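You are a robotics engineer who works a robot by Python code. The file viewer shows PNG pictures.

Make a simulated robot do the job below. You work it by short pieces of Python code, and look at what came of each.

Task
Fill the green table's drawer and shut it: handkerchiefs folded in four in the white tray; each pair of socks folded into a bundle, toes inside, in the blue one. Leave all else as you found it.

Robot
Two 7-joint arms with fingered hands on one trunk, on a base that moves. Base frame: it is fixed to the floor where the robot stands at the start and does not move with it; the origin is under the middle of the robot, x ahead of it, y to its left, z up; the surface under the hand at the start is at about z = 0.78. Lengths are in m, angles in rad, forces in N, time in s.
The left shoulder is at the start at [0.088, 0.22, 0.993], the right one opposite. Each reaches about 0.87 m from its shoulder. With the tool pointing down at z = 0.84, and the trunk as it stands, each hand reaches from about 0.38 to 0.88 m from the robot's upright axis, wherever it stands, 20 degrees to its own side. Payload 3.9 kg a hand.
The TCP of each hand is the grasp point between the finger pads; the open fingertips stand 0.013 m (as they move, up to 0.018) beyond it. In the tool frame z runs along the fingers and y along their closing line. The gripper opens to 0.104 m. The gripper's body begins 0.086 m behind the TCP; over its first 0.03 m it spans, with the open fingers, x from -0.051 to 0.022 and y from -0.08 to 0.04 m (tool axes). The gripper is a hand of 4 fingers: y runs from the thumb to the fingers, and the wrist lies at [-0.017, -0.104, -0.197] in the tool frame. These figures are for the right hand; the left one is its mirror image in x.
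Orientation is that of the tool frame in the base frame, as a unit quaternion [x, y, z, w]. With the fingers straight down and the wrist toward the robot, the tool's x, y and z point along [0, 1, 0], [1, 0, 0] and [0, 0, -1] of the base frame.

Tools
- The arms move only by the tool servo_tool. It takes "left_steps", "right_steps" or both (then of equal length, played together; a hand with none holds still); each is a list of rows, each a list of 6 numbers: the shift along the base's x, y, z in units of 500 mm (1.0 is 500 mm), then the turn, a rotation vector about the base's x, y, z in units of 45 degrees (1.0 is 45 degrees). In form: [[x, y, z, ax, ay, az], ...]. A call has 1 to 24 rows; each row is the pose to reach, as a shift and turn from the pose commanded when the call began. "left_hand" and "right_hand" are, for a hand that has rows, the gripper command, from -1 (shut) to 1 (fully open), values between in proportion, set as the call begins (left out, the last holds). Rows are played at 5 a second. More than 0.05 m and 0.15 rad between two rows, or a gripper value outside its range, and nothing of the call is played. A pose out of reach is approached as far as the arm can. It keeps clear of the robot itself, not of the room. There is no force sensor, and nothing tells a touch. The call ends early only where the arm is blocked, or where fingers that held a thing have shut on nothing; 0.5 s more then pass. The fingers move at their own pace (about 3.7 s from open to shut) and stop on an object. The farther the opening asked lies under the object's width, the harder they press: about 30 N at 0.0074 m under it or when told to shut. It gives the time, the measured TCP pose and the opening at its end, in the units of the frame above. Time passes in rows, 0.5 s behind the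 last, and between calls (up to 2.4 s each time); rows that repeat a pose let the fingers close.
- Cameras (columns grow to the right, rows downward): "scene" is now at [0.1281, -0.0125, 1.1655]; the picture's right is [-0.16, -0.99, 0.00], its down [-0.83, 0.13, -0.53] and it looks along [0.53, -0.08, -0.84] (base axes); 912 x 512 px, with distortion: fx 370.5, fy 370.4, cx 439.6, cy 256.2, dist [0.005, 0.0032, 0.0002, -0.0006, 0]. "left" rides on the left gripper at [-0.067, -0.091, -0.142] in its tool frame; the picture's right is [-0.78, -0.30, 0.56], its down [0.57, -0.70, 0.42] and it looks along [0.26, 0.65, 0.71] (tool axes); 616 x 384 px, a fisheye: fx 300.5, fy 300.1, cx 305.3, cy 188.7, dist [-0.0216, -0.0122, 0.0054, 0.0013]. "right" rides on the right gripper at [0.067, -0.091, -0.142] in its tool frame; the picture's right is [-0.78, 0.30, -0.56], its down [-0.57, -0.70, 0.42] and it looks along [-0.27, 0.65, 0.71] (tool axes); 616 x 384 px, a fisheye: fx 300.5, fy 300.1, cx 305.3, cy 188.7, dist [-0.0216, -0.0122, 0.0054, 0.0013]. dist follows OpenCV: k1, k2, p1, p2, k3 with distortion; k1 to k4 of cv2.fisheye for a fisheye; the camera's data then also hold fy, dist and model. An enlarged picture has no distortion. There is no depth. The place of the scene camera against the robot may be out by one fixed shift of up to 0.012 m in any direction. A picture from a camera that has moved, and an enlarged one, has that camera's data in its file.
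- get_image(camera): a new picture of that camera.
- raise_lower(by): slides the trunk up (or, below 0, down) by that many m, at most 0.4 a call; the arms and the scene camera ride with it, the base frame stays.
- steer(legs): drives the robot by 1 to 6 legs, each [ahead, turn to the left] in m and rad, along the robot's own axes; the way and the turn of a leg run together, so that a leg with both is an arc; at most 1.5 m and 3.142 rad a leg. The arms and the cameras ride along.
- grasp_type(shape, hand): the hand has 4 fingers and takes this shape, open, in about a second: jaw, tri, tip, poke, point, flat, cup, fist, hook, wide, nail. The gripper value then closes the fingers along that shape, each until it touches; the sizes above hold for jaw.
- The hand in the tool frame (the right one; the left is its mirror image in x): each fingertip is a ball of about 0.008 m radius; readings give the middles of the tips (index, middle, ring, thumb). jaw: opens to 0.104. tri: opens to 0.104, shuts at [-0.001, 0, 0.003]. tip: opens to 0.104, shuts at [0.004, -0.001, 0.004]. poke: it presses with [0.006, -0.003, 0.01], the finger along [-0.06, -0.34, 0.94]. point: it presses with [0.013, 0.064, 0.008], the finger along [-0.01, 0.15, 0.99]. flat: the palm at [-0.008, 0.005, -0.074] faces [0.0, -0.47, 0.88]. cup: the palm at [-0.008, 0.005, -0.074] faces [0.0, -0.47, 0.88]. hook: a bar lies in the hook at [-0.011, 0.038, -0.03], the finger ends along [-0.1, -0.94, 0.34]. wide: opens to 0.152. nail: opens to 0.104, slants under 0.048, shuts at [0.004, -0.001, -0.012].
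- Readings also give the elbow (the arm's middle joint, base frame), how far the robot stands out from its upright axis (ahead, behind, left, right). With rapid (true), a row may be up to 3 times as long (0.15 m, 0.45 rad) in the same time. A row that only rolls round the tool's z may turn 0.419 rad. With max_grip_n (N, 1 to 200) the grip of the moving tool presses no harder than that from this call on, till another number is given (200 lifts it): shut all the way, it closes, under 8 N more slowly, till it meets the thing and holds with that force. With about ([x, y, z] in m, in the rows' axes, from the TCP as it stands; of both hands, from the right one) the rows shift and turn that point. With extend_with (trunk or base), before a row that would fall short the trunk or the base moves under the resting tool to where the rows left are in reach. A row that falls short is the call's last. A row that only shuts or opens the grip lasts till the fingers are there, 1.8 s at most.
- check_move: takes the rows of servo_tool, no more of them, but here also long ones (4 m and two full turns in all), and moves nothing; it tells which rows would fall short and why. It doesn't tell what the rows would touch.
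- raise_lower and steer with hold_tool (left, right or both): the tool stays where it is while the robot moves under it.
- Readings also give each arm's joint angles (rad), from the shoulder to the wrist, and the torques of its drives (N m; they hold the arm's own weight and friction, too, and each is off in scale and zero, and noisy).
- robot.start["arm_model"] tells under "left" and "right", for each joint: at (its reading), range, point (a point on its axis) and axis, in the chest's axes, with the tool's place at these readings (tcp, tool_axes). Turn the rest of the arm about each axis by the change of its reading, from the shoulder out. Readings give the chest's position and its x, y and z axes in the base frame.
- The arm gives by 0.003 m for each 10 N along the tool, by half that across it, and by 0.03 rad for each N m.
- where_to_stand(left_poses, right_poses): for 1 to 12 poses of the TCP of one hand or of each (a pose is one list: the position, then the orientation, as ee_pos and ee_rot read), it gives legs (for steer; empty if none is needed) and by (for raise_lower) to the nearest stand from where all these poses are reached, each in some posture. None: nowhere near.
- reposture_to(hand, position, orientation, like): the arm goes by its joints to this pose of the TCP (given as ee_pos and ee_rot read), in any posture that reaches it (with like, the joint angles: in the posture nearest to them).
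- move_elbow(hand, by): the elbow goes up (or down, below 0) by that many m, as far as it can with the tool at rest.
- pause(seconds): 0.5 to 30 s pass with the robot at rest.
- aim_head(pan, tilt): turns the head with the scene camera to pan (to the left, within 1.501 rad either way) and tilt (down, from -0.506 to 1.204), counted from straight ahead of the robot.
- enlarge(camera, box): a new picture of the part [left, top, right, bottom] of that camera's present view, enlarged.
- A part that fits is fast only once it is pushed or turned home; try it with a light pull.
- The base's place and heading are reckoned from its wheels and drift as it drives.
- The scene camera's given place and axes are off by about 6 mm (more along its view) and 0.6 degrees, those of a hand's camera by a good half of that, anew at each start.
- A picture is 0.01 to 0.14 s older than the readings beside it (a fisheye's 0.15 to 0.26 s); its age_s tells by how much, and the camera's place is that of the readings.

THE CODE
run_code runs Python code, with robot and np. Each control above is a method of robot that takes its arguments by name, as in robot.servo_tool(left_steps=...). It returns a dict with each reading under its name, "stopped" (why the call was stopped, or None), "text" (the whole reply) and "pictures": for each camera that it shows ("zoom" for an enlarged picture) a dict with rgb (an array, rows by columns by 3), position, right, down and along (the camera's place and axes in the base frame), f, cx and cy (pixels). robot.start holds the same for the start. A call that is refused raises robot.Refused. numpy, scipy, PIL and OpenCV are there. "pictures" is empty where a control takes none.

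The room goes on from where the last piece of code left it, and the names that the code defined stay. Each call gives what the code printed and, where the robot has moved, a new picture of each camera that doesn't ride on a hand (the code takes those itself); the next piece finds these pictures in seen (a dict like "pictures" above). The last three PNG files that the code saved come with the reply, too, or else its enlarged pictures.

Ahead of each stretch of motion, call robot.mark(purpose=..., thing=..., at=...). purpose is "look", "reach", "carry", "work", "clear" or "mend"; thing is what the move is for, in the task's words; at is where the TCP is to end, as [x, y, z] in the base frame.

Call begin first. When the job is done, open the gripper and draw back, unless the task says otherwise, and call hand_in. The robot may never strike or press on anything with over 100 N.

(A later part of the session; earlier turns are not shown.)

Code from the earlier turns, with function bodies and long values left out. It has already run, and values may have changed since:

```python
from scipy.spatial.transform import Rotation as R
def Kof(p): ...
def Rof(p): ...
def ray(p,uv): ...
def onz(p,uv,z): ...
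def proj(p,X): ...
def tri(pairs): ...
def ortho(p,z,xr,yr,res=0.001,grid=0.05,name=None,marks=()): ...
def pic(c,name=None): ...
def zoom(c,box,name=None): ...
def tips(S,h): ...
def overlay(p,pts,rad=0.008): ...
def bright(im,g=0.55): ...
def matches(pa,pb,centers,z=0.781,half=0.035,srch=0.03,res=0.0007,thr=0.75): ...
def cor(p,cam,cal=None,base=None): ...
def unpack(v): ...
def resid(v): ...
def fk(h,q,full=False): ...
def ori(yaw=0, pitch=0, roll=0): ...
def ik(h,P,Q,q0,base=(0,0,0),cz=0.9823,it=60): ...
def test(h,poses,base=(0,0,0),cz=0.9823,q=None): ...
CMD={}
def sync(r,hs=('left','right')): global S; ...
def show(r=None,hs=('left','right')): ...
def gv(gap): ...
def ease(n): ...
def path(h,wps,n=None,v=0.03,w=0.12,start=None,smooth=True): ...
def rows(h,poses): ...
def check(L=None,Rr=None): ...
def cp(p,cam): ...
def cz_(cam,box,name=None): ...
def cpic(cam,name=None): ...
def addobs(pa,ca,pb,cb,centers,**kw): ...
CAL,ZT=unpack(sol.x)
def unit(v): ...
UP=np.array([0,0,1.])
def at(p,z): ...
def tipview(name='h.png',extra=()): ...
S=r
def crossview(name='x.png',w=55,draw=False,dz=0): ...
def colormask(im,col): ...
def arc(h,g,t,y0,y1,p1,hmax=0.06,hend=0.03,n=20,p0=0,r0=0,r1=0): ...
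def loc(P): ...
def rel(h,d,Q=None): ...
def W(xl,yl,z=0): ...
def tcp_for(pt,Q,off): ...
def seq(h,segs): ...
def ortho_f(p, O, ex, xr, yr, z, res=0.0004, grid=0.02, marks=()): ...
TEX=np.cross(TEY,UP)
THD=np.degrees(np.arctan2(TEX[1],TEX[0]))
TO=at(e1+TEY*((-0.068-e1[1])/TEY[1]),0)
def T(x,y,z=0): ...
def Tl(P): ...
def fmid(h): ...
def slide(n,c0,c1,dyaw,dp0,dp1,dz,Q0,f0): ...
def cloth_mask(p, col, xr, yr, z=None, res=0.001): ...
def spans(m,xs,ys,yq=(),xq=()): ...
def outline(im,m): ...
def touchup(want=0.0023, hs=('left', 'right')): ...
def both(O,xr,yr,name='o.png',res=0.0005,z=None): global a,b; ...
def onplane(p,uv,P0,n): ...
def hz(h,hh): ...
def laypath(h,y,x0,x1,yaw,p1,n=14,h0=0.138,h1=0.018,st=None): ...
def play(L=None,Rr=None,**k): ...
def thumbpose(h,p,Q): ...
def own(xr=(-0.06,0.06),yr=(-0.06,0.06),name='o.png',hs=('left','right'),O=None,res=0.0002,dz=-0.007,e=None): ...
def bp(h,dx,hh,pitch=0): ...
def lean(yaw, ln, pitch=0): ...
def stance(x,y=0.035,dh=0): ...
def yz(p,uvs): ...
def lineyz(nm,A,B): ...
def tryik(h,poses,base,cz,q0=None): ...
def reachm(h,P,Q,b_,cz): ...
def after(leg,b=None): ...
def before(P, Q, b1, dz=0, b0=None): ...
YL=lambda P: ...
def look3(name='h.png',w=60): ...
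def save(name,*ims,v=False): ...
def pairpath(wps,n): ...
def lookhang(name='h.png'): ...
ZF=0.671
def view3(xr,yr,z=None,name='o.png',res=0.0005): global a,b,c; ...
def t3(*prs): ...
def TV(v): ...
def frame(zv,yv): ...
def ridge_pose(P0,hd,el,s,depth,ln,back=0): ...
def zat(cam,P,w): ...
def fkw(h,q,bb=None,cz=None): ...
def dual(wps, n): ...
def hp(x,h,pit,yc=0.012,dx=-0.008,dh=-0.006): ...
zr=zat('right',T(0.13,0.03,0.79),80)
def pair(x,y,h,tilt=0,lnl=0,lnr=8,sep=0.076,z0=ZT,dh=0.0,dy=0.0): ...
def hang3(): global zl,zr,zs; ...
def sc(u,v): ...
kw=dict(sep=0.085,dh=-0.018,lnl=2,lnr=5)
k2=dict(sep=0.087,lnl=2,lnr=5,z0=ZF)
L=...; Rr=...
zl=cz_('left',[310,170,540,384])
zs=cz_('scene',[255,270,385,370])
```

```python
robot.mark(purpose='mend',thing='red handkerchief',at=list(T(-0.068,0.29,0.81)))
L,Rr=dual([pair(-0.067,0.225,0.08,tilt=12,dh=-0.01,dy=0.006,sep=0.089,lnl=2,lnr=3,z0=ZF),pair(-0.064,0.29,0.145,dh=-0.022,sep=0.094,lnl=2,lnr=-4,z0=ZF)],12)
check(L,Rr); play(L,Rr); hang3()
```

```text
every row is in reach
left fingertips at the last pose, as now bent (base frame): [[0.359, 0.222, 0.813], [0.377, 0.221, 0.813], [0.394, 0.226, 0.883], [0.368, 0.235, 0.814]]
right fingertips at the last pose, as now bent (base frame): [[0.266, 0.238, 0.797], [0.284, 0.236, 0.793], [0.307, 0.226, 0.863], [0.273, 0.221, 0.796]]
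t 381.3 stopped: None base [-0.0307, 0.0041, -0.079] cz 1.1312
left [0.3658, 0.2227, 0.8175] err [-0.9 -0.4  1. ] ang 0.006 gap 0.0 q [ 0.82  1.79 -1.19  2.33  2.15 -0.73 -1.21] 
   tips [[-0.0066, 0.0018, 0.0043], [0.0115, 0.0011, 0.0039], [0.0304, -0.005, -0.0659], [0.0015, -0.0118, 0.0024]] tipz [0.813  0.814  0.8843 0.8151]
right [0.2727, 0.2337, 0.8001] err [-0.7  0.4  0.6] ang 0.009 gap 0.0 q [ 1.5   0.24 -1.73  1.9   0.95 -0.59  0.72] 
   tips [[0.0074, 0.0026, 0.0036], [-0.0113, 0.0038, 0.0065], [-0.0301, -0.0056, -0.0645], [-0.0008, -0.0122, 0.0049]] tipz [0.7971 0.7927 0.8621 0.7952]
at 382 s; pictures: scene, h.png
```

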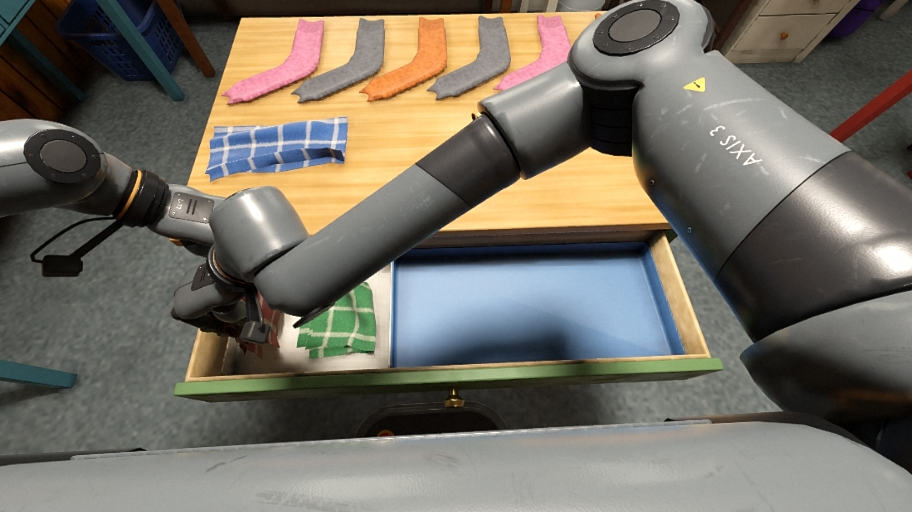

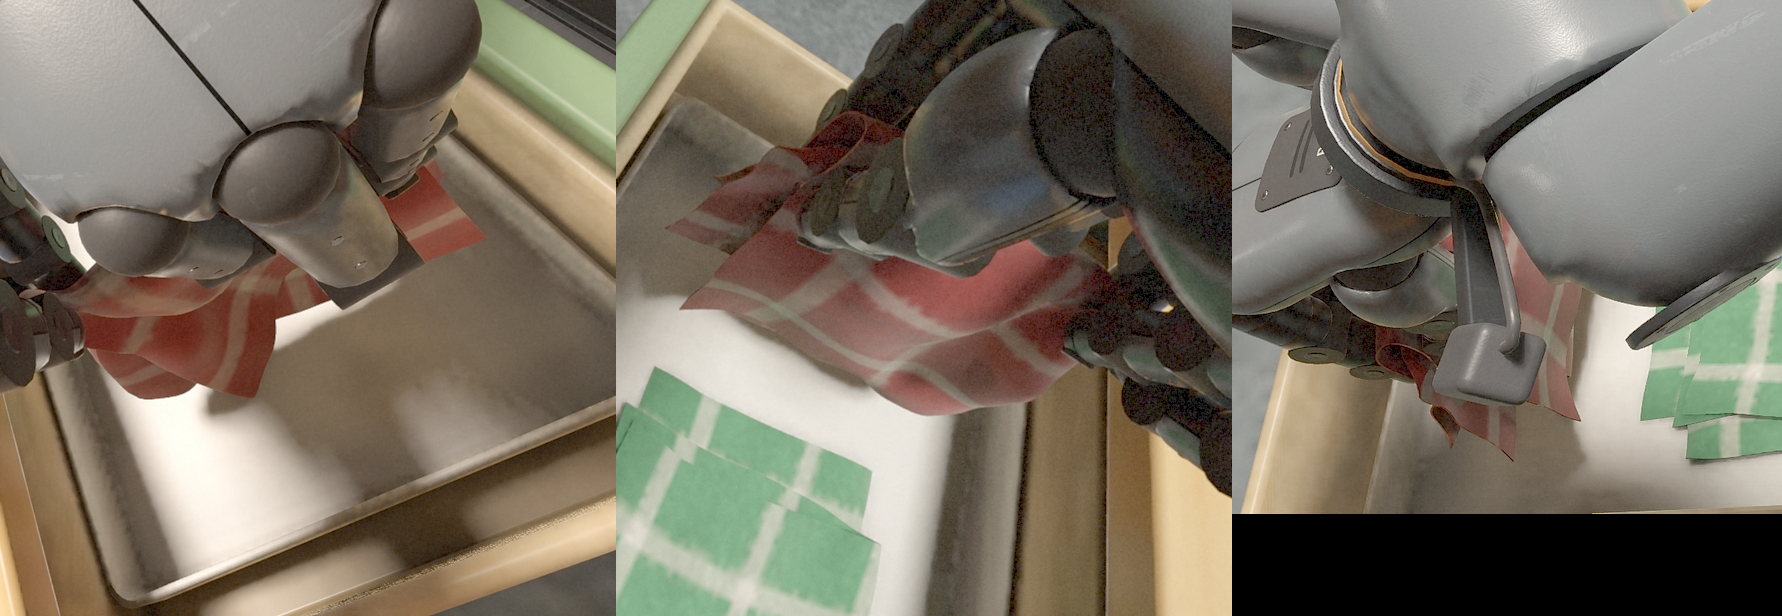

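```python
PLt=np.array(S['left_ee_pos'])+CAL['left'][6:9]-[0,0,0.003]
print('far pinch',Tl(PLt),PLt[2],'near',Tl(S['right_ee_pos']),S['right_ee_pos'][2])
for nm,uv in (('L crease end',(255,398)),('R crease end',(140,398)),('L near corner',(485,241)),('L mid',(275,320))):
    print(nm)
    for zz in (0.70,0.715,0.73,0.745):
        X=onz(zl,uv,zz); print('  ',Tl(X).round(3),zz,'dist to far pinch',np.linalg.norm(X-PLt).round(3))
print('R near corner',t3((zr,(680-616,308)),(zs,sc(1581,421))))
print('inner',t3((zr,(666-616,228)),(zs,sc(1513,461))))
print('L near',t3((zl,(485,241)),(zs,sc(1453,447))))
print('R crease end',t3((zr,(930-616,414)),(zl,(140,398))))
```

```text
far pinch [-0.0668  0.2895] 0.8161566498162882 near [-0.1603  0.29  ] 0.8001
L crease end
   [-0.085  0.315] 0.7 dist to far pinch 0.12
   [-0.088  0.318] 0.715 dist to far pinch 0.107
   [-0.091  0.322] 0.73 dist to far pinch 0.095
   [-0.094  0.326] 0.745 dist to far pinch 0.084
R crease end
   [-0.038  0.292] 0.7 dist to far pinch 0.12
   [-0.044  0.297] 0.715 dist to far pinch 0.104
   [-0.05   0.302] 0.73 dist to far pinch 0.089
   [-0.055  0.307] 0.745 dist to far pinch 0.074
L near corner
   [-0.191  0.304] 0.7 dist to far pinch 0.17
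   [-0.187  0.308] 0.715 dist to far pinch 0.159
   [-0.184  0.312] 0.73 dist to far pinch 0.147
   [-0.181  0.317] 0.745 dist to far pinch 0.137
L mid
   [-0.11   0.291] 0.7 dist to far pinch 0.124
   [-0.111  0.296] 0.715 dist to far pinch 0.111
   [-0.113  0.301] 0.73 dist to far pinch 0.098
   [-0.114  0.306] 0.745 dist to far pinch 0.087
R near corner (array([-0.18  ,  0.2502,  0.7569]), ([0.0019406287653438933, 0.0019406287653438324],))
inner (array([-0.195 ,  0.2716,  0.7574]), ([0.003738739131478838, 0.0037387391314787585],))
L near (array([-0.1839,  0.3127,  0.7314]), ([0.00014726085691144084, 0.00014726085691156056],))
R crease end (array([-0.028 ,  0.2834,  0.6721]), ([0.0006909827559045456, 0.000690982755904637],))
at 382 s; pictures: none, as the robot has not moved
```

```python
k3=dict(sep=0.094,lnl=6,lnr=0,z0=ZF)
L,Rr=dual([pair(-0.064,0.22,0.145,dh=-0.02,**k3),pair(-0.064,0.165,0.135,dh=-0.02,**k3)],9)
check(L,Rr); play(L,Rr,quiet=True)
L,Rr=dual([pair(-0.064,0.175,0.118,dh=-0.018,**k3),pair(-0.064,0.215,0.096,tilt=-6,dh=-0.015,dy=-0.003,**k3),pair(-0.064,0.268,0.06,tilt=-14,dh=-0.008,dy=-0.009,**k3),pair(-0.064,0.303,0.027,tilt=-22,dh=-0.002,dy=-0.015,**k3)],16)
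check(L,Rr); play(L,Rr)
def trayview():
    global zl,zr,zs
    ctr=T(-0.11,0.24,0.68)
    zl=zat('left',ctr,110); zr=zat('right',ctr,110); zs=zat('scene',ctr,65)
    save('h.png',bright(zl['rgb'],0.5),bright(zr['rgb'],0.45),bright(zs['rgb'][:,180:730],0.5))
    save('o.png',*[ortho_f(q,TO,TEX,(-0.22,0.0),(-0.37,-0.10),ZF+0.008,res=0.0005,grid=0.02) for q in (cpic('left'),cpic('right'),zs)])
trayview()
```

```text
every row is in reach
left fingertips at the last pose, as now bent (base frame): [[0.349, 0.097, 0.802], [0.367, 0.097, 0.804], [0.38, 0.102, 0.875], [0.358, 0.11, 0.804]]
right fingertips at the last pose, as now bent (base frame): [[0.256, 0.114, 0.787], [0.274, 0.112, 0.786], [0.293, 0.101, 0.857], [0.263, 0.098, 0.788]]
every row is in reach
left fingertips at the last pose, as now bent (base frame): [[0.36, 0.233, 0.695], [0.378, 0.233, 0.697], [0.392, 0.264, 0.76], [0.369, 0.246, 0.692]]
right fingertips at the last pose, as now bent (base frame): [[0.266, 0.235, 0.696], [0.284, 0.233, 0.695], [0.304, 0.248, 0.764], [0.273, 0.219, 0.702]]
t 388.2 stopped: None base [-0.0307, 0.0041, -0.079] cz 1.1298
left [0.3654, 0.2362, 0.6995] err [-2.3  0.1  1. ] ang 0.004 gap 0.0 q [ 0.33  1.47 -0.95  1.8   2.66 -0.85 -2.04] 
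   tips [[-0.0066, 0.0018, 0.0043], [0.0115, 0.0011, 0.0039], [0.0304, -0.005, -0.0659], [0.0015, -0.0118, 0.0024]] tipz [0.6956 0.6975 0.7613 0.693 ]
right [0.2737, 0.2316, 0.7024] err [0.5 0.3 0.9] ang 0.007 gap 0.0 q [ 1.45 -0.12 -1.78  1.5   1.23 -0.89  0.48] 
   tips [[0.0074, 0.004, 0.0038], [-0.0106, 0.0054, 0.0064], [-0.0301, -0.0056, -0.0645], [-0.0019, -0.0114, 0.0041]] tipz [0.6974 0.6944 0.7642 0.7029]
at 388 s; pictures: scene, h.png, o.png
```

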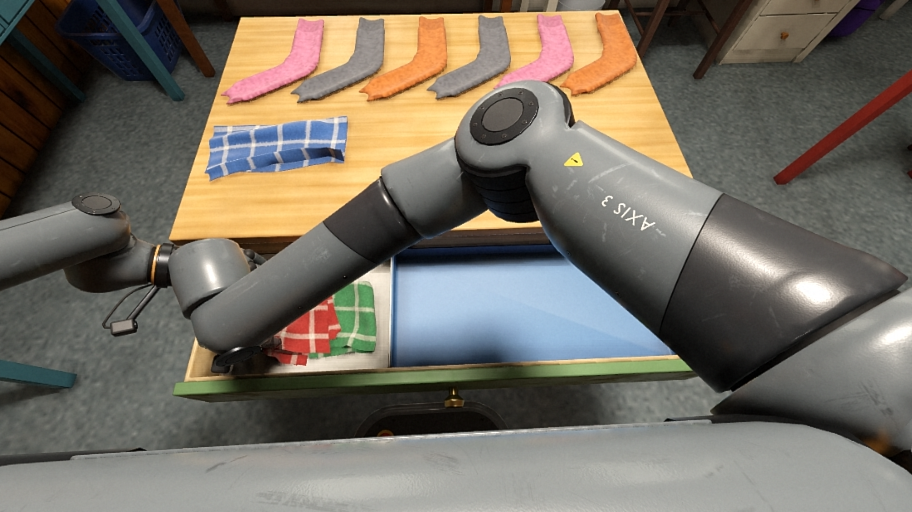

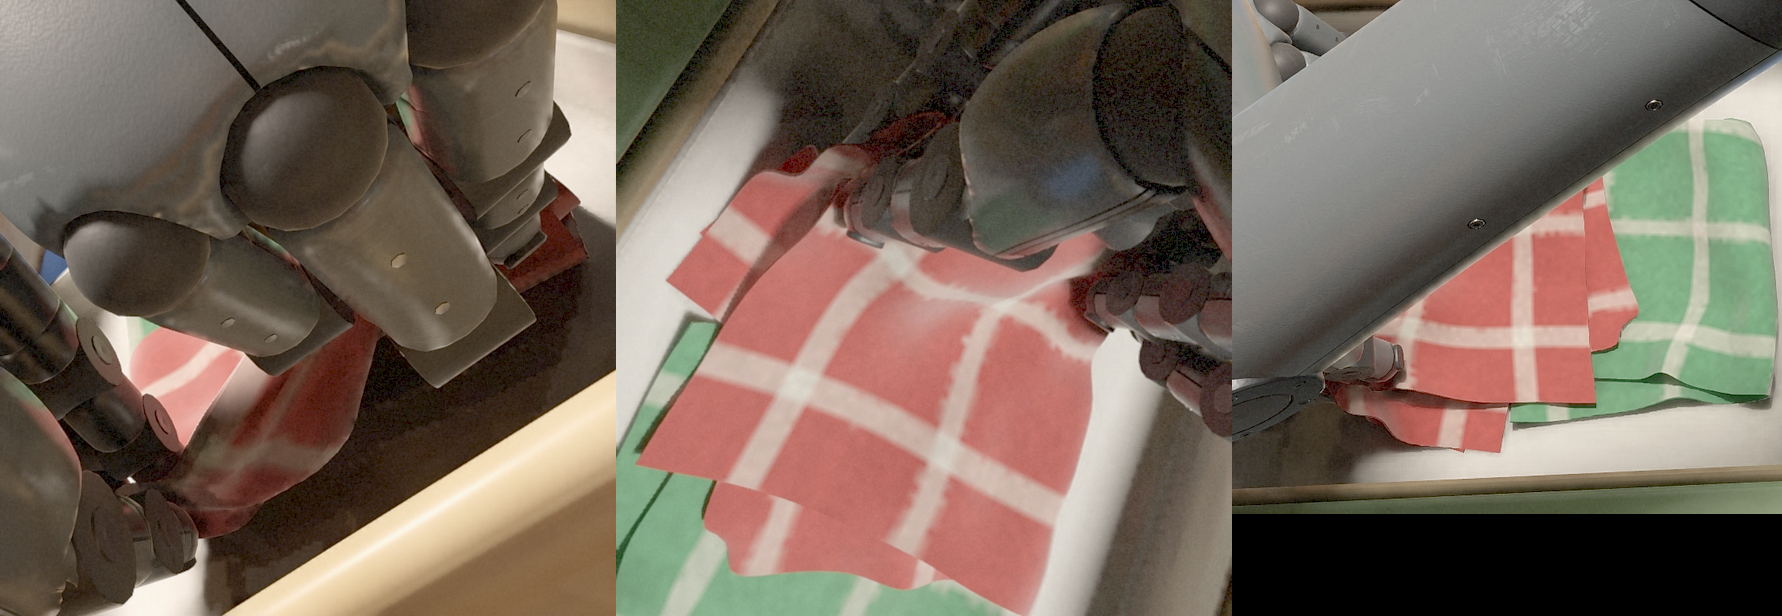

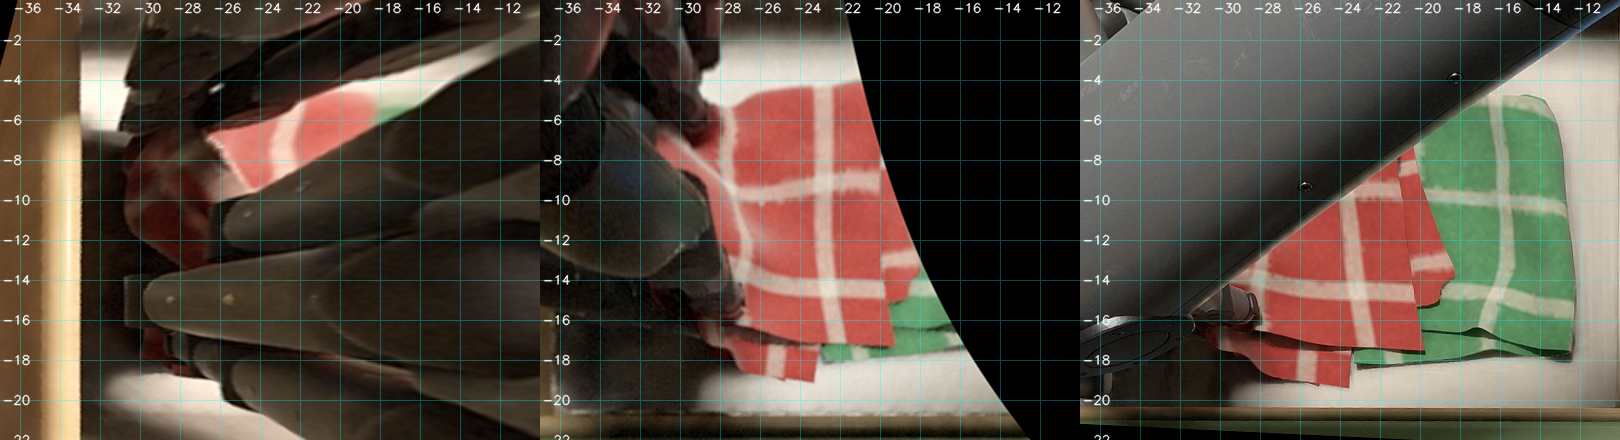

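```python
robot.mark(purpose='mend',thing='red handkerchief',at=list(T(0.06,0.06,0.98)))
k4=dict(sep=0.086,lnl=2,lnr=5,dh=-0.015)
L,Rr=dual([pair(-0.064,0.275,0.085,tilt=-10,z0=ZF,**k4),pair(-0.062,0.24,0.16,z0=ZF,**k4),pair(-0.03,0.17,0.15,**k4),pair(0.04,0.07,0.205,**k4)],22)
check(L,Rr); play(L,Rr,quiet=True)
Rr=[CMD['right']]+path('right',[(CMD['right'][0]+TV([-0.012,-0.01,0.03]),CMD['right'][1]),(T(-0.03,-0.06,1.0),lean(THD+85,8)),(T(0.06,-0.13,0.96),ori(THD+75))],n=12)
check(None,Rr); play(None,Rr,gr=0.04)
ctr=np.array(S['left_ee_pos'])-[0,0,0.08]
zl=zat('left',ctr,115); zr=zat('right',ctr,100); zs=zat('scene',ctr,70)
save('h.png',bright(zl['rgb'],0.5),bright(zr['rgb'],0.45),bright(zs['rgb'][:,180:730],0.45))
```

```text
every row is in reach
left fingertips at the last pose, as now bent (base frame): [[0.445, -0.006, 0.979], [0.463, -0.006, 0.98], [0.48, -0.002, 1.05], [0.454, 0.007, 0.981]]
right fingertips at the last pose, as now bent (base frame): [[0.361, 0.009, 0.969], [0.379, 0.009, 0.969], [0.391, -0.002, 1.041], [0.369, -0.006, 0.97]]
every row is in reach
right fingertips at the last pose, as now bent (base frame): [[0.453, -0.196, 0.956], [0.471, -0.201, 0.955], [0.485, -0.217, 1.025], [0.456, -0.213, 0.956]]
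t 397.6 stopped: None base [-0.0307, 0.0041, -0.079] cz 1.1308
right [0.4596, -0.2021, 0.9602] err [0.4 0.2 0.2] ang 0.002 gap 0.0396 q [ 1.05  1.48 -0.92  2.12  1.98 -1.   -0.51] 
   tips [[0.0091, 0.0284, 0.0034], [-0.0111, 0.0282, 0.0037], [-0.0304, -0.0062, -0.0539], [0.0001, -0.0287, 0.0035]] tipz [0.9568 0.9565 1.014  0.9567]
at 399 s; pictures: scene, h.png
```

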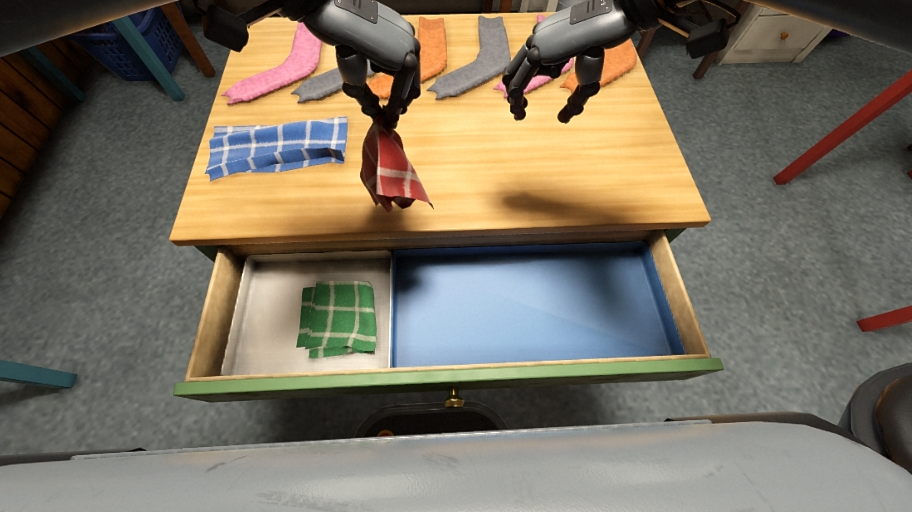

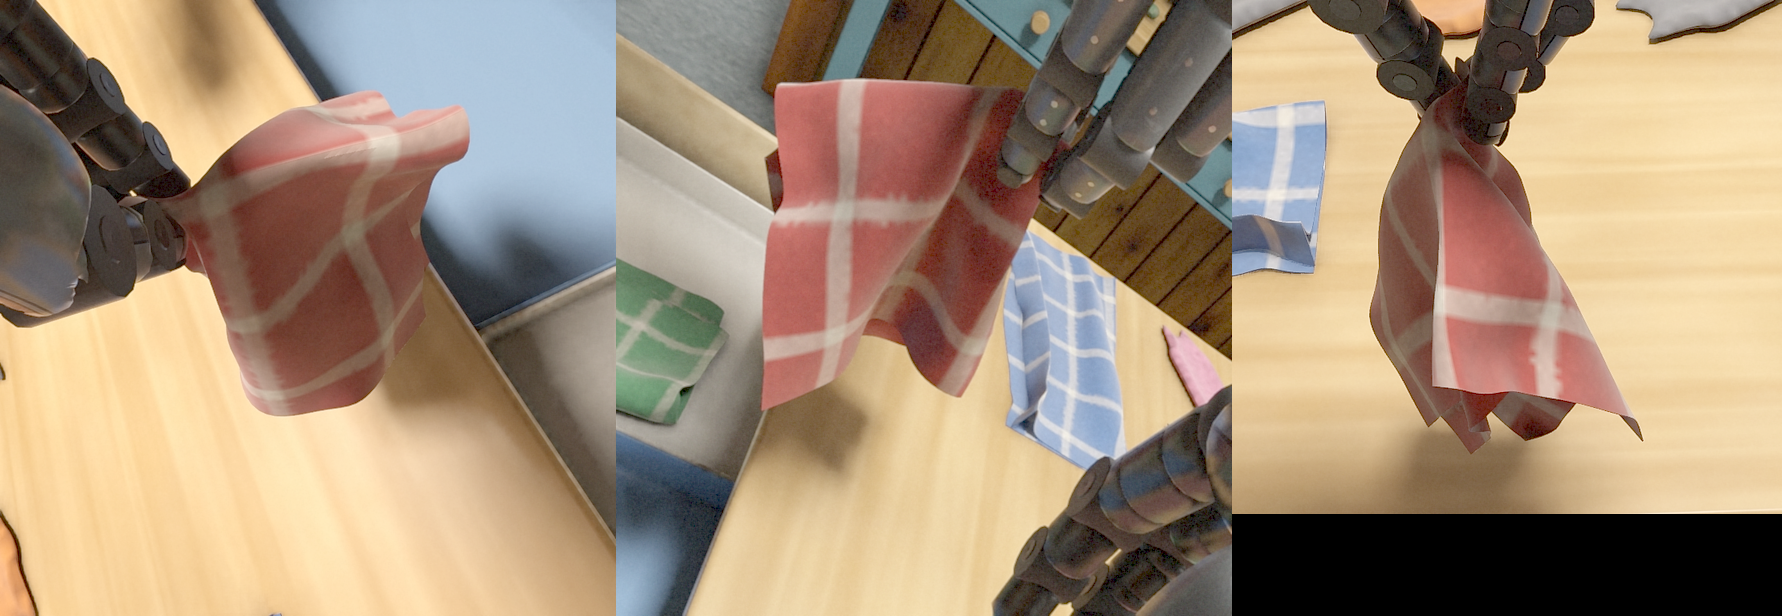

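```python
A1=t3((zr,(777-616,86)),(zs,sc(1434,386))); print(A1, t3((zl,(467,110)),(zs,sc(1434,386))))
A2=t3((zr,(853-616,82)),(zs,sc(1438,300))); print(A2, t3((zl,(388,134)),(zs,sc(1438,300))))
A3=t3((zr,(985-616,88)),(zs,sc(1441,140))); print(A3)
print('R corner',t3((zr,(762-616,410)),(zs,sc(1642,441))),'R cross',t3((zr,(846-616,212)),(zs,sc(1549,317))))
print('L cross',t3((zl,(352,235)),(zs,sc(1400,345))))
print(Tl(S['left_ee_pos']),S['left_ee_pos'][2])
zl2=cz_('left',[380,150,500,270]); zs2=cz_('scene',[355,160,445,220]); save('h.png',bright(zl2['rgb'],0.5),bright(zs2['rgb'],0.4))
```

```text
(array([-0.0522,  0.0852,  0.9402]), ([0.0035370497716545298, 0.0035370497716543862],)) (array([-0.0529,  0.084 ,  0.9487]), ([0.0021372132140584795, 0.0021372132140584565],))
(array([-0.0305,  0.0827,  0.9582]), ([0.002396538602089025, 0.0023965386020890138],)) (array([-0.0311,  0.0827,  0.9628]), ([0.0004092532433741123, 0.00040925324337418153],))
(array([0.0091, 0.0788, 0.9863]), ([0.003131491977826738, 0.003131491977826866],))
R corner (array([-0.0137,  0.0174,  0.8511]), ([0.0013299795189262774, 0.0013299795189263123],)) R cross (array([-0.0164,  0.0491,  0.9328]), ([0.001049293169944302, 0.001049293169944474],))
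L cross (array([-0.0083,  0.0956,  0.9231]), ([0.010107849583547303, 0.010107849583547296],))
[0.038  0.0665] 0.9833
at 400 s; pictures: h.png
```

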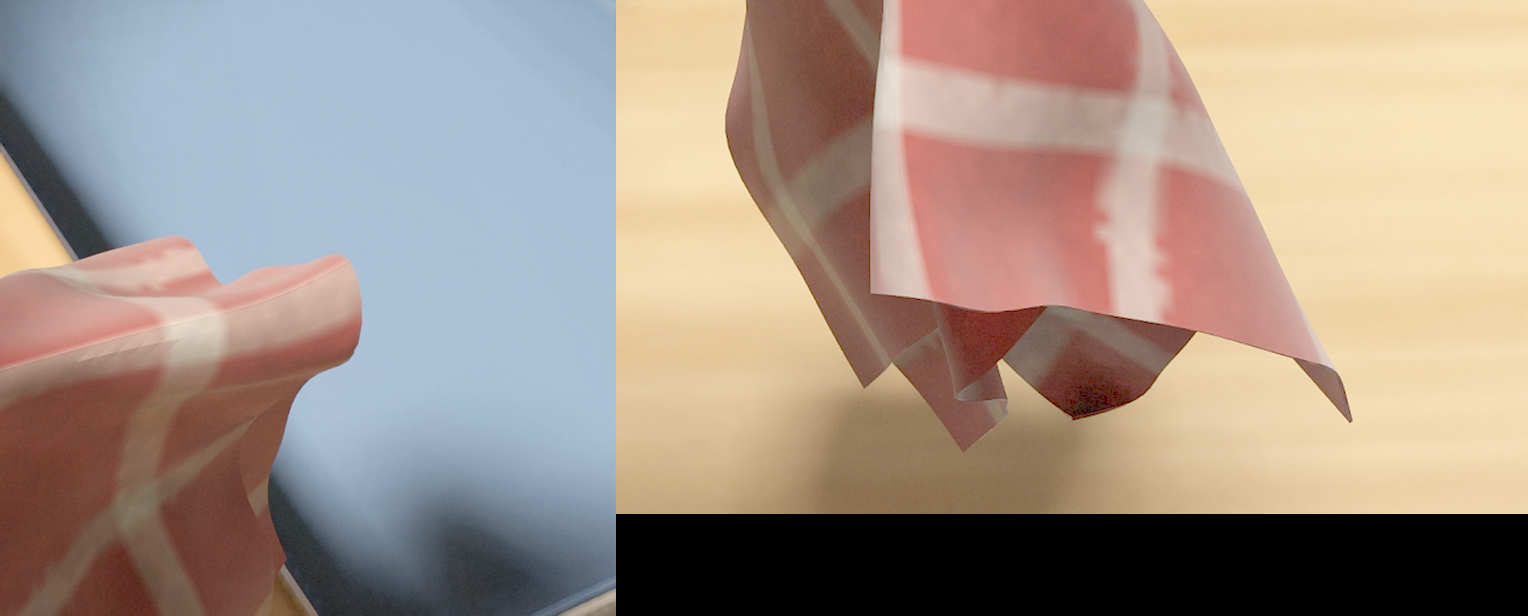

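```python
sh=0.09*TEX
G=T(-0.021,0.076,0.946)+sh
Qg=lean(THD+85,35)
Pg=G-Qg.apply([0,0,0.0035])-CAL['right'][6:9]
pre=Pg-Qg.apply([0,0,0.055])
L=path('left',[(CMD['left'][0]+sh,CMD['left'][1])],n=8)
Rr=path('right',[(T(0.03,-0.03,1.0),lean(THD+80,20)),(pre,Qg)],n=12)
check(L+L[-1:]*5,Rr+[(Pg,Qg)]); play(L,Rr,gr=0.042)
ctr=G
zl=zat('left',ctr,100); zr=zat('right',ctr,90); zs=zat('scene',ctr,60)
tp=tips(S,'right')[[0,1,3]]+CAL['right'][6:9]+(Pg-pre)
mk=[T(-0.0525,0.0845,0.945)+sh,T(-0.031,0.083,0.961)+sh]
save('h.png',bright(overlay(zl,mk,0.003),0.5),bright(overlay(zr,mk,0.003),0.45),bright(overlay(zs,mk,0.003)[:,180:730],0.45))
```

```text
every row is in reach
left fingertips at the last pose, as now bent (base frame): [[0.535, -0.013, 0.979], [0.553, -0.013, 0.98], [0.57, -0.009, 1.05], [0.544, 0.0, 0.981]]
right fingertips at the last pose, as now bent (base frame): [[0.482, 0.033, 0.943], [0.498, 0.03, 0.954], [0.475, -0.005, 1.011], [0.48, -0.025, 0.946]]
t 402.4 stopped: None base [-0.0307, 0.0041, -0.079] cz 1.1296
left [0.5425, -0.0116, 0.9837] err [-0.2 -0.1  0.6] ang 0.003 gap 0.0 q [ 1.31  0.94 -1.    1.71  1.88 -1.18 -0.59] 
   tips [[-0.0066, 0.0018, 0.0043], [0.0115, 0.0011, 0.0039], [0.0304, -0.005, -0.0659], [0.0015, -0.0118, 0.0024]] tipz [0.9792 0.9802 1.0507 0.9814]
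right [0.4506, 0.0067, 0.9949] err [-0.9  0.1  0.6] ang 0.009 gap 0.041 q [ 1.18  1.04 -1.15  2.42  0.79 -0.96  0.14] 
   tips [[0.0091, 0.0279, 0.0046], [-0.0109, 0.0289, 0.0042], [-0.0304, -0.0062, -0.0539], [0.0001, -0.0287, 0.0035]] tipz [0.9875 0.9992 1.0561 0.9904]
at 403 s; pictures: scene, h.png
```

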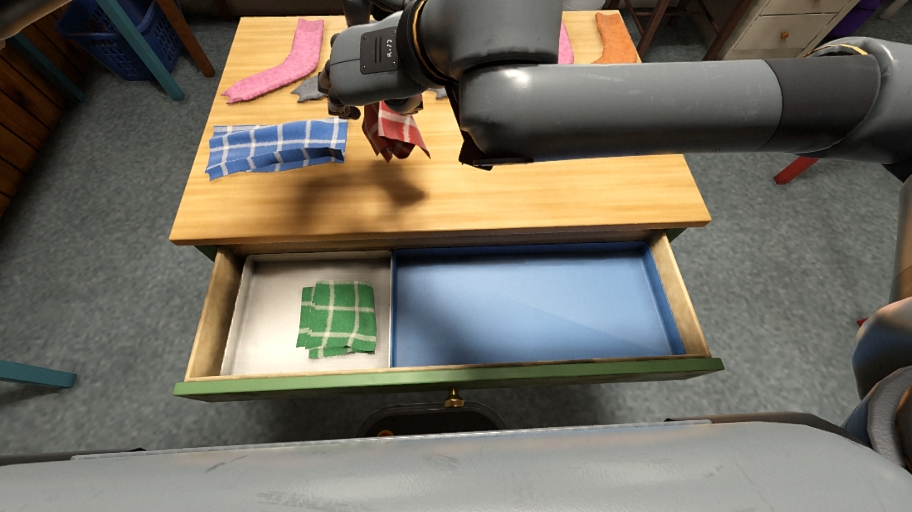

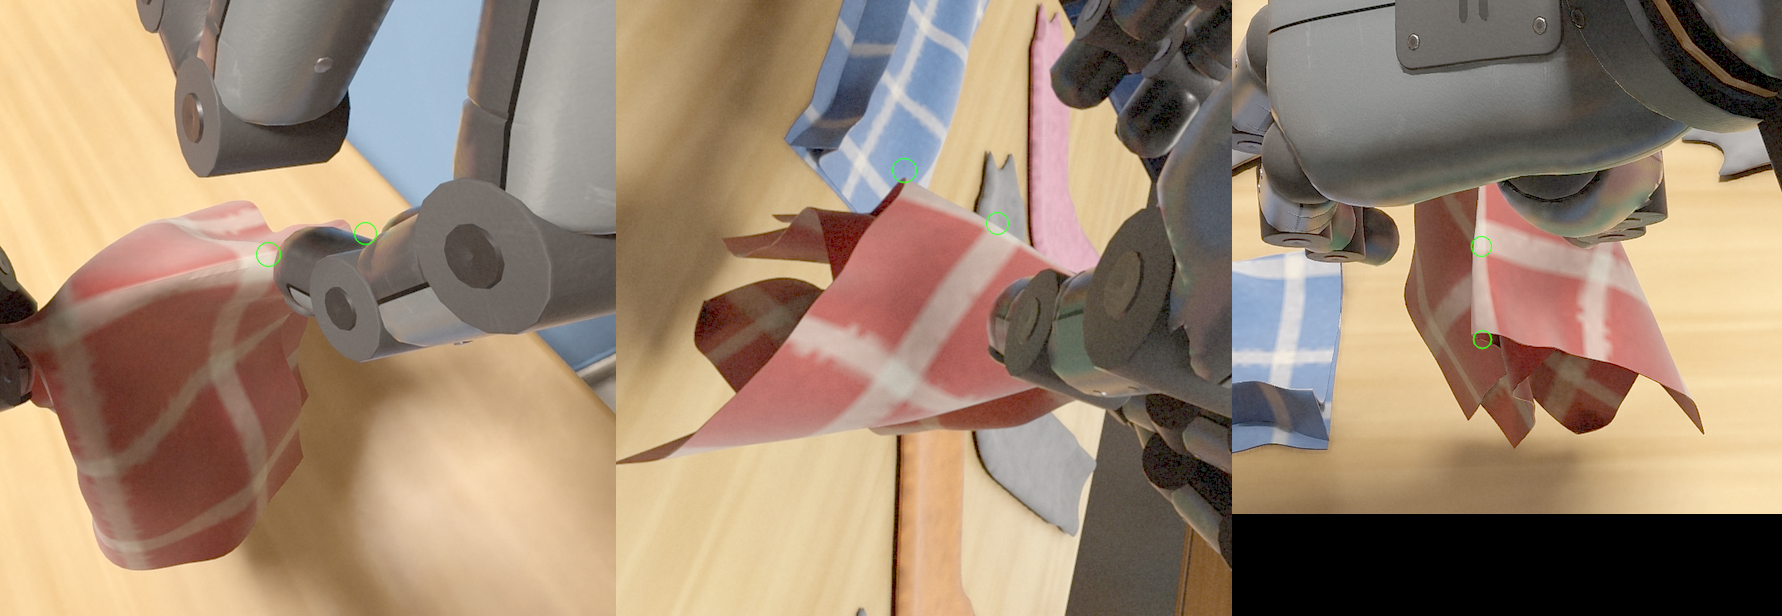

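```python
C0,QL0=CMD['left']
Rz=R.from_euler('z',92,degrees=True)
C1=T(0.13,0.045,0.985)-at(CAL['left'][6:9],0)
QL1=R.from_rotvec(np.radians(-10)*TEX)*Rz*QL0
def mp(P): return C1+Rz.apply(P-C0)
G1=mp(G); Qg=ori(THD-3,0,42)
Pg=G1-Qg.apply([0,0,0.0035])-CAL['right'][6:9]; pre=Pg-Qg.apply([0,0,0.06])
Rr=path('right',[(T(0.03,-0.03,1.01),lean(THD+55,22)*R.identity()),(T(0.085,-0.09,1.005),ori(THD+18,8,35)),(pre,Qg)],n=18)
L=path('left',[(C1,QL1)],n=18)
check(L+L[-1:],Rr+[(Pg,Qg)])
cam=lambda h,p: p[0]+p[1].apply([0.067 if h=='right' else -0.067,-0.091,-0.142])
print([round(float(np.linalg.norm(cam('left',a)-cam('right',b))),3) for a,b in zip(L+L[-1:],Rr+[(Pg,Qg)])])
print([round(float(min(np.linalg.norm(cam('left',a)-(b[0]+b[1].apply(np.array([-0.017,-0.104,-0.197])*s+[0,0.03*(1-s),0]))) for s in (0.3,0.5,0.7,1))),3) for a,b in zip(L+L[-1:],Rr+[(Pg,Qg)])])
```

```text
every row is in reach
left fingertips at the last pose, as now bent (base frame): [[0.544, -0.044, 0.982], [0.543, -0.026, 0.98], [0.539, 0.002, 1.046], [0.53, -0.036, 0.982]]
right fingertips at the last pose, as now bent (base frame): [[0.561, -0.091, 0.954], [0.559, -0.105, 0.941], [0.516, -0.153, 0.971], [0.502, -0.09, 0.949]]
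[0.242, 0.245, 0.248, 0.248, 0.245, 0.236, 0.228, 0.219, 0.21, 0.201, 0.192, 0.183, 0.175, 0.167, 0.151, 0.129, 0.109, 0.093, 0.062]
[0.135, 0.142, 0.151, 0.159, 0.167, 0.17, 0.173, 0.175, 0.178, 0.18, 0.181, 0.181, 0.18, 0.178, 0.172, 0.164, 0.156, 0.146, 0.141]
at 403 s; pictures: scene
```

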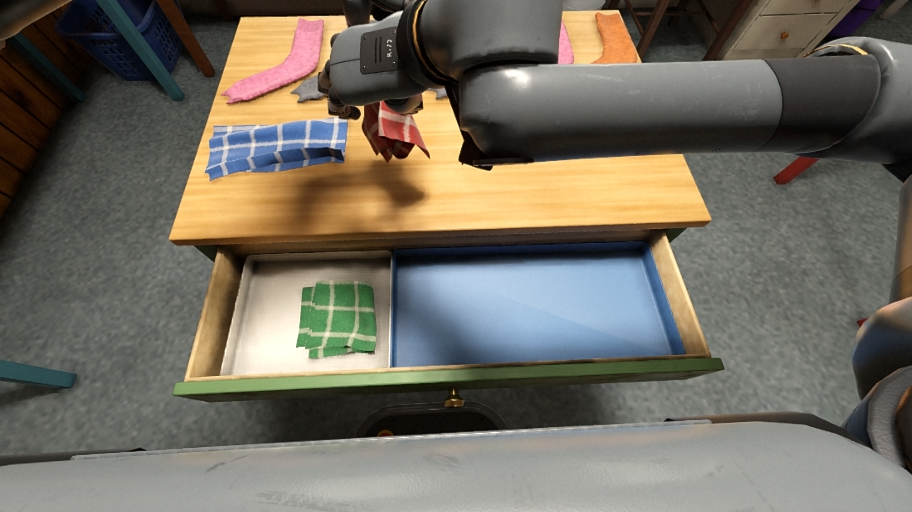

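```python
play(L,Rr)
ctr=G1
zl=zat('left',ctr,100); zr=zat('right',ctr,90); zs=zat('scene',ctr,60)
mk=[mp(m) for m in mk]
save('h.png',bright(overlay(zl,mk,0.003),0.5),bright(overlay(zr,mk,0.003),0.45),bright(overlay(zs,mk,0.003)[:,180:730],0.45))
```

```text
t 407.7 stopped: None base [-0.0307, 0.0041, -0.079] cz 1.1308
left [0.5423, -0.0367, 0.9852] err [-0.4 -0.1  0.2] ang 0.008 gap 0.0 q [ 1.36  0.92 -1.22  2.06  0.94 -1.38  1.56] 
   tips [[-0.0066, 0.0018, 0.0043], [0.0115, 0.0011, 0.0039], [0.0304, -0.005, -0.0659], [0.0007, -0.0105, 0.0032]] tipz [0.9818 0.9798 1.0465 0.982 ]
right [0.5256, -0.1359, 0.996] err [-0.3 -0.   0.6] ang 0.009 gap 0.041 q [ 0.38  0.22 -0.08  2.19  0.6  -1.57  0.87] 
   tips [[0.0091, 0.0279, 0.0046], [-0.0109, 0.0289, 0.0042], [-0.0304, -0.0062, -0.0539], [0.0001, -0.0287, 0.0035]] tipz [0.9987 0.9855 1.0155 0.9935]
at 409 s; pictures: scene, h.png
```

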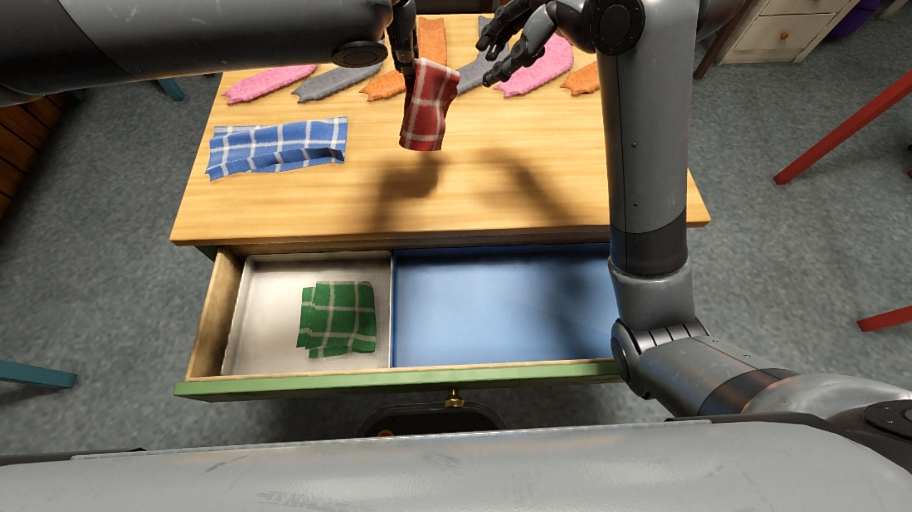

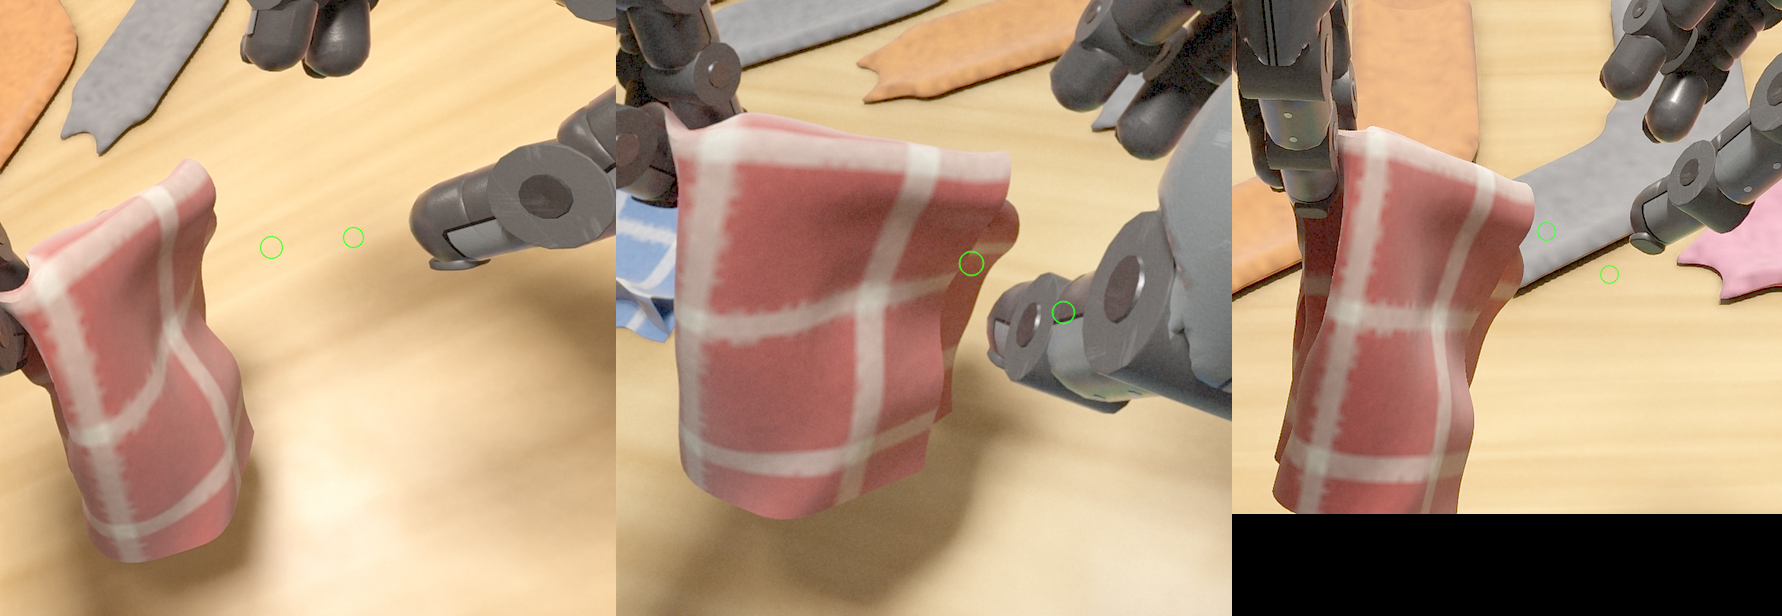

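```python
A1=t3((zl,(198,168)),(zr,(1008-616,165))); print('tip',A1,t3((zl,(198,168)),(zs,sc(1531,192))))
A2=t3((zl,(163,195)),(zr,(922-616,160))); print('cross',A2,t3((zl,(163,195)),(zs,sc(1486,182))))
A3=t3((zl,(48,288)),(zr,(712-616,150))); print('cross in',A3,t3((zl,(48,288)),(zs,sc(1378,148))))
print('near face cross',t3((zl,(172,335)),(zr,(872-616,297))), t3((zl,(172,335)),(zs,sc(1440,318))))
print(Tl(S['left_ee_pos']),S['left_ee_pos'][2])
d=A1[0]-A3[0]; print('heading',np.degrees(np.arctan2(d[1],d[0])),'elev',np.degrees(np.arctan2(-d[2],np.hypot(d[0],d[1]))),np.linalg.norm(d))
```

```text
tip (array([ 0.1526, -0.0245,  0.9546]), ([0.0002685429695909775, 0.00026854296959084796],)) (array([ 0.1581, -0.0264,  0.9459]), ([0.0007333775234729722, 0.0007333775234730355],))
cross (array([ 0.1368, -0.0103,  0.9756]), ([0.0008274854825541901, 0.00082748548255447],)) (array([ 0.1486, -0.0111,  0.9572]), ([0.00011545550682726749, 0.00011545550682723513],))
cross in (array([0.1126, 0.0235, 1.004 ]), ([0.0007545998396116277, 0.0007545998396115413],)) (array([0.1197, 0.0251, 0.9914]), ([0.0009065142625760532, 0.0009065142625760048],))
near face cross (array([0.1158, 0.007 , 0.9363]), ([0.0006229834884310668, 0.0006229834884310931],)) (array([0.1189, 0.0064, 0.9292]), ([0.0009554891735544419, 0.0009554891735544828],))
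[0.1298 0.0417] 0.9852
heading -50.1944289077348 elev 38.330874293216006 0.07965149088372421
at 409 s; pictures: none, as the robot has not moved
```

```python
A2=t3((zl,(163,195)),(zr,(922-616,160)),(zs,sc(1486,182)))[0]; print(A2)
def ridge_pose(h,P0,hd,el,s,depth,ln,back=0,side=0,flip=False):
    hd=np.radians(hd+THD); el=np.radians(el); ln=np.radians(ln)
    e=np.array([np.cos(hd),np.sin(hd),0]); n=np.cross(UP,e)
    r=e*np.cos(el)-UP*np.sin(el); d=-e*np.sin(el)-UP*np.cos(el)
    zv=-e*np.sin(ln)-UP*np.cos(ln); Q=frame(zv,n if h=='right' else -n)
    return (P0+s*r+depth*d+side*n-(0.0035+back)*zv-CAL[h][6:9],Q)
P0=T(*A2)
pre=ridge_pose('right',P0,-50,39,0.002,0.017,40,0.045,0.006); fin=ridge_pose('right',P0,-50,39,0.002,0.017,40,0,0.006)
Rr=path('right',[pre,fin],n=10); check(None,Rr); play(None,Rr)
zl=zat('left',P0,80); zr=zat('right',P0,80); zs=zat('scene',P0,45)
save('h.png',bright(zl['rgb'],0.5),bright(zr['rgb'],0.45),bright(zs['rgb'][:,180:730],0.45))
```

```text
[ 0.1402 -0.0092  0.9674]
every row is in reach
right fingertips at the last pose, as now bent (base frame): [[0.568, -0.053, 0.959], [0.577, -0.066, 0.946], [0.577, -0.129, 0.978], [0.525, -0.093, 0.954]]
t 411.3 stopped: None base [-0.0307, 0.0041, -0.079] cz 1.1308
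right [0.5498, -0.0772, 0.9567] err [-0.3  0.3  0.8] ang 0.004 gap 0.041 q [ 0.68  0.25 -0.08  1.64  1.16 -1.65  0.22] 
   tips [[0.0091, 0.0279, 0.0046], [-0.0109, 0.0289, 0.0042], [-0.0304, -0.0062, -0.0539], [0.0001, -0.0287, 0.0035]] tipz [0.959  0.9464 0.9782 0.9541]
at 412 s; pictures: scene, h.png
```

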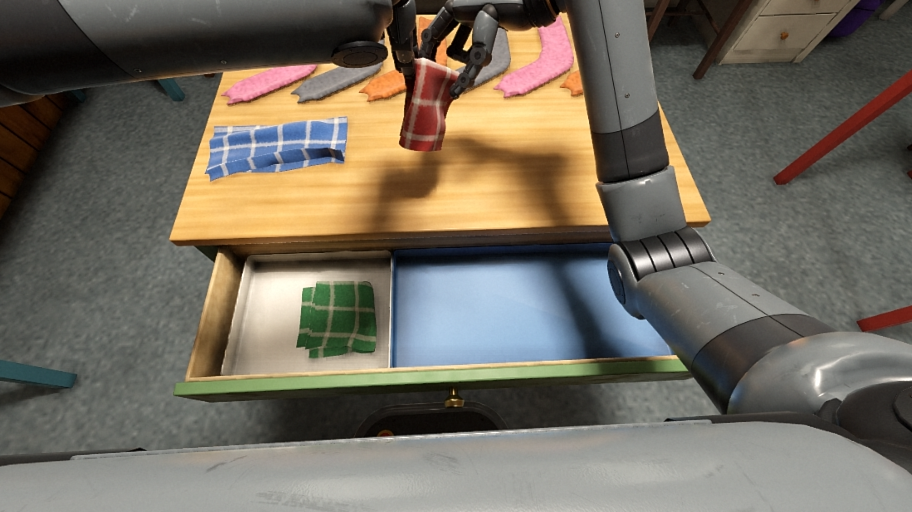

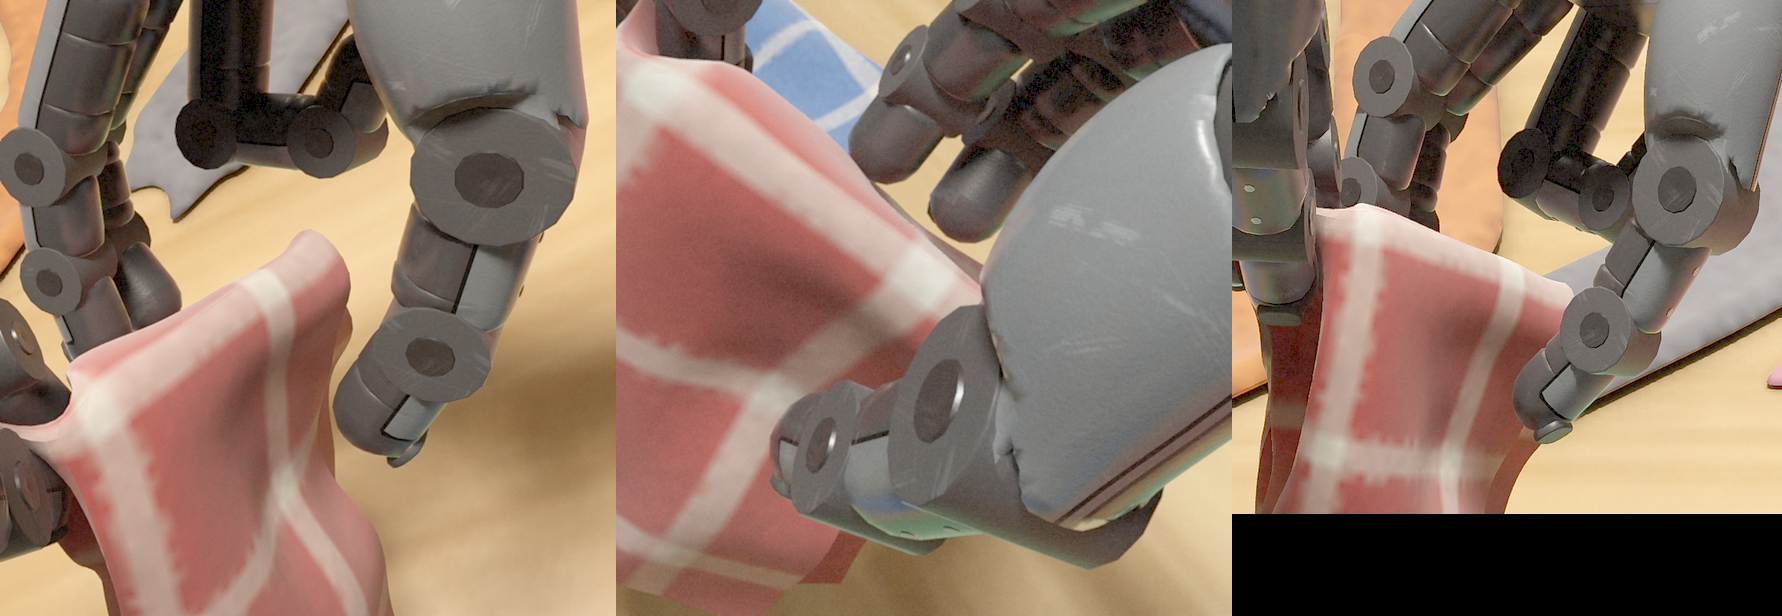

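```python
play(None,[CMD['right']]*2,gr=0,max_grip_n=18)
L=[CMD['left']]*1+path('left',[(CMD['left'][0]+TV([0,0.02,0.04]),CMD['left'][1]),(T(0.10,0.15,1.03),ori(THD-5,0,-15)),(T(0.08,0.21,0.96),ori(THD-15,0,-30))],n=19)
Rr=[CMD['right']]*3+path('right',[(T(0.13,-0.04,1.02),ori(THD+25,0,15)),(T(0.11,-0.075,1.065),ori(THD+5,0,-22))],n=17)
check(L,Rr)
```

```text
t 414.6 stopped: None base [-0.0307, 0.0041, -0.079] cz 1.1308
right [0.5499, -0.0772, 0.9571] err [-0.2  0.3  1.2] ang 0.004 gap 0.0 q [ 0.68  0.25 -0.08  1.64  1.16 -1.65  0.22] 
   tips [[0.0064, 0.0047, 0.0048], [-0.0111, 0.0046, 0.0051], [-0.0304, -0.0072, -0.0593], [0.0, -0.0095, 0.0032]] tipz [0.9576 0.946  0.9828 0.9547]
every row is in reach
left fingertips at the last pose, as now bent (base frame): [[0.504, 0.127, 0.96], [0.509, 0.142, 0.951], [0.52, 0.192, 1.002], [0.495, 0.138, 0.957]]
right fingertips at the last pose, as now bent (base frame): [[0.518, -0.147, 1.058], [0.518, -0.164, 1.065], [0.506, -0.157, 1.133], [0.503, -0.153, 1.062]]
at 415 s; pictures: scene
```

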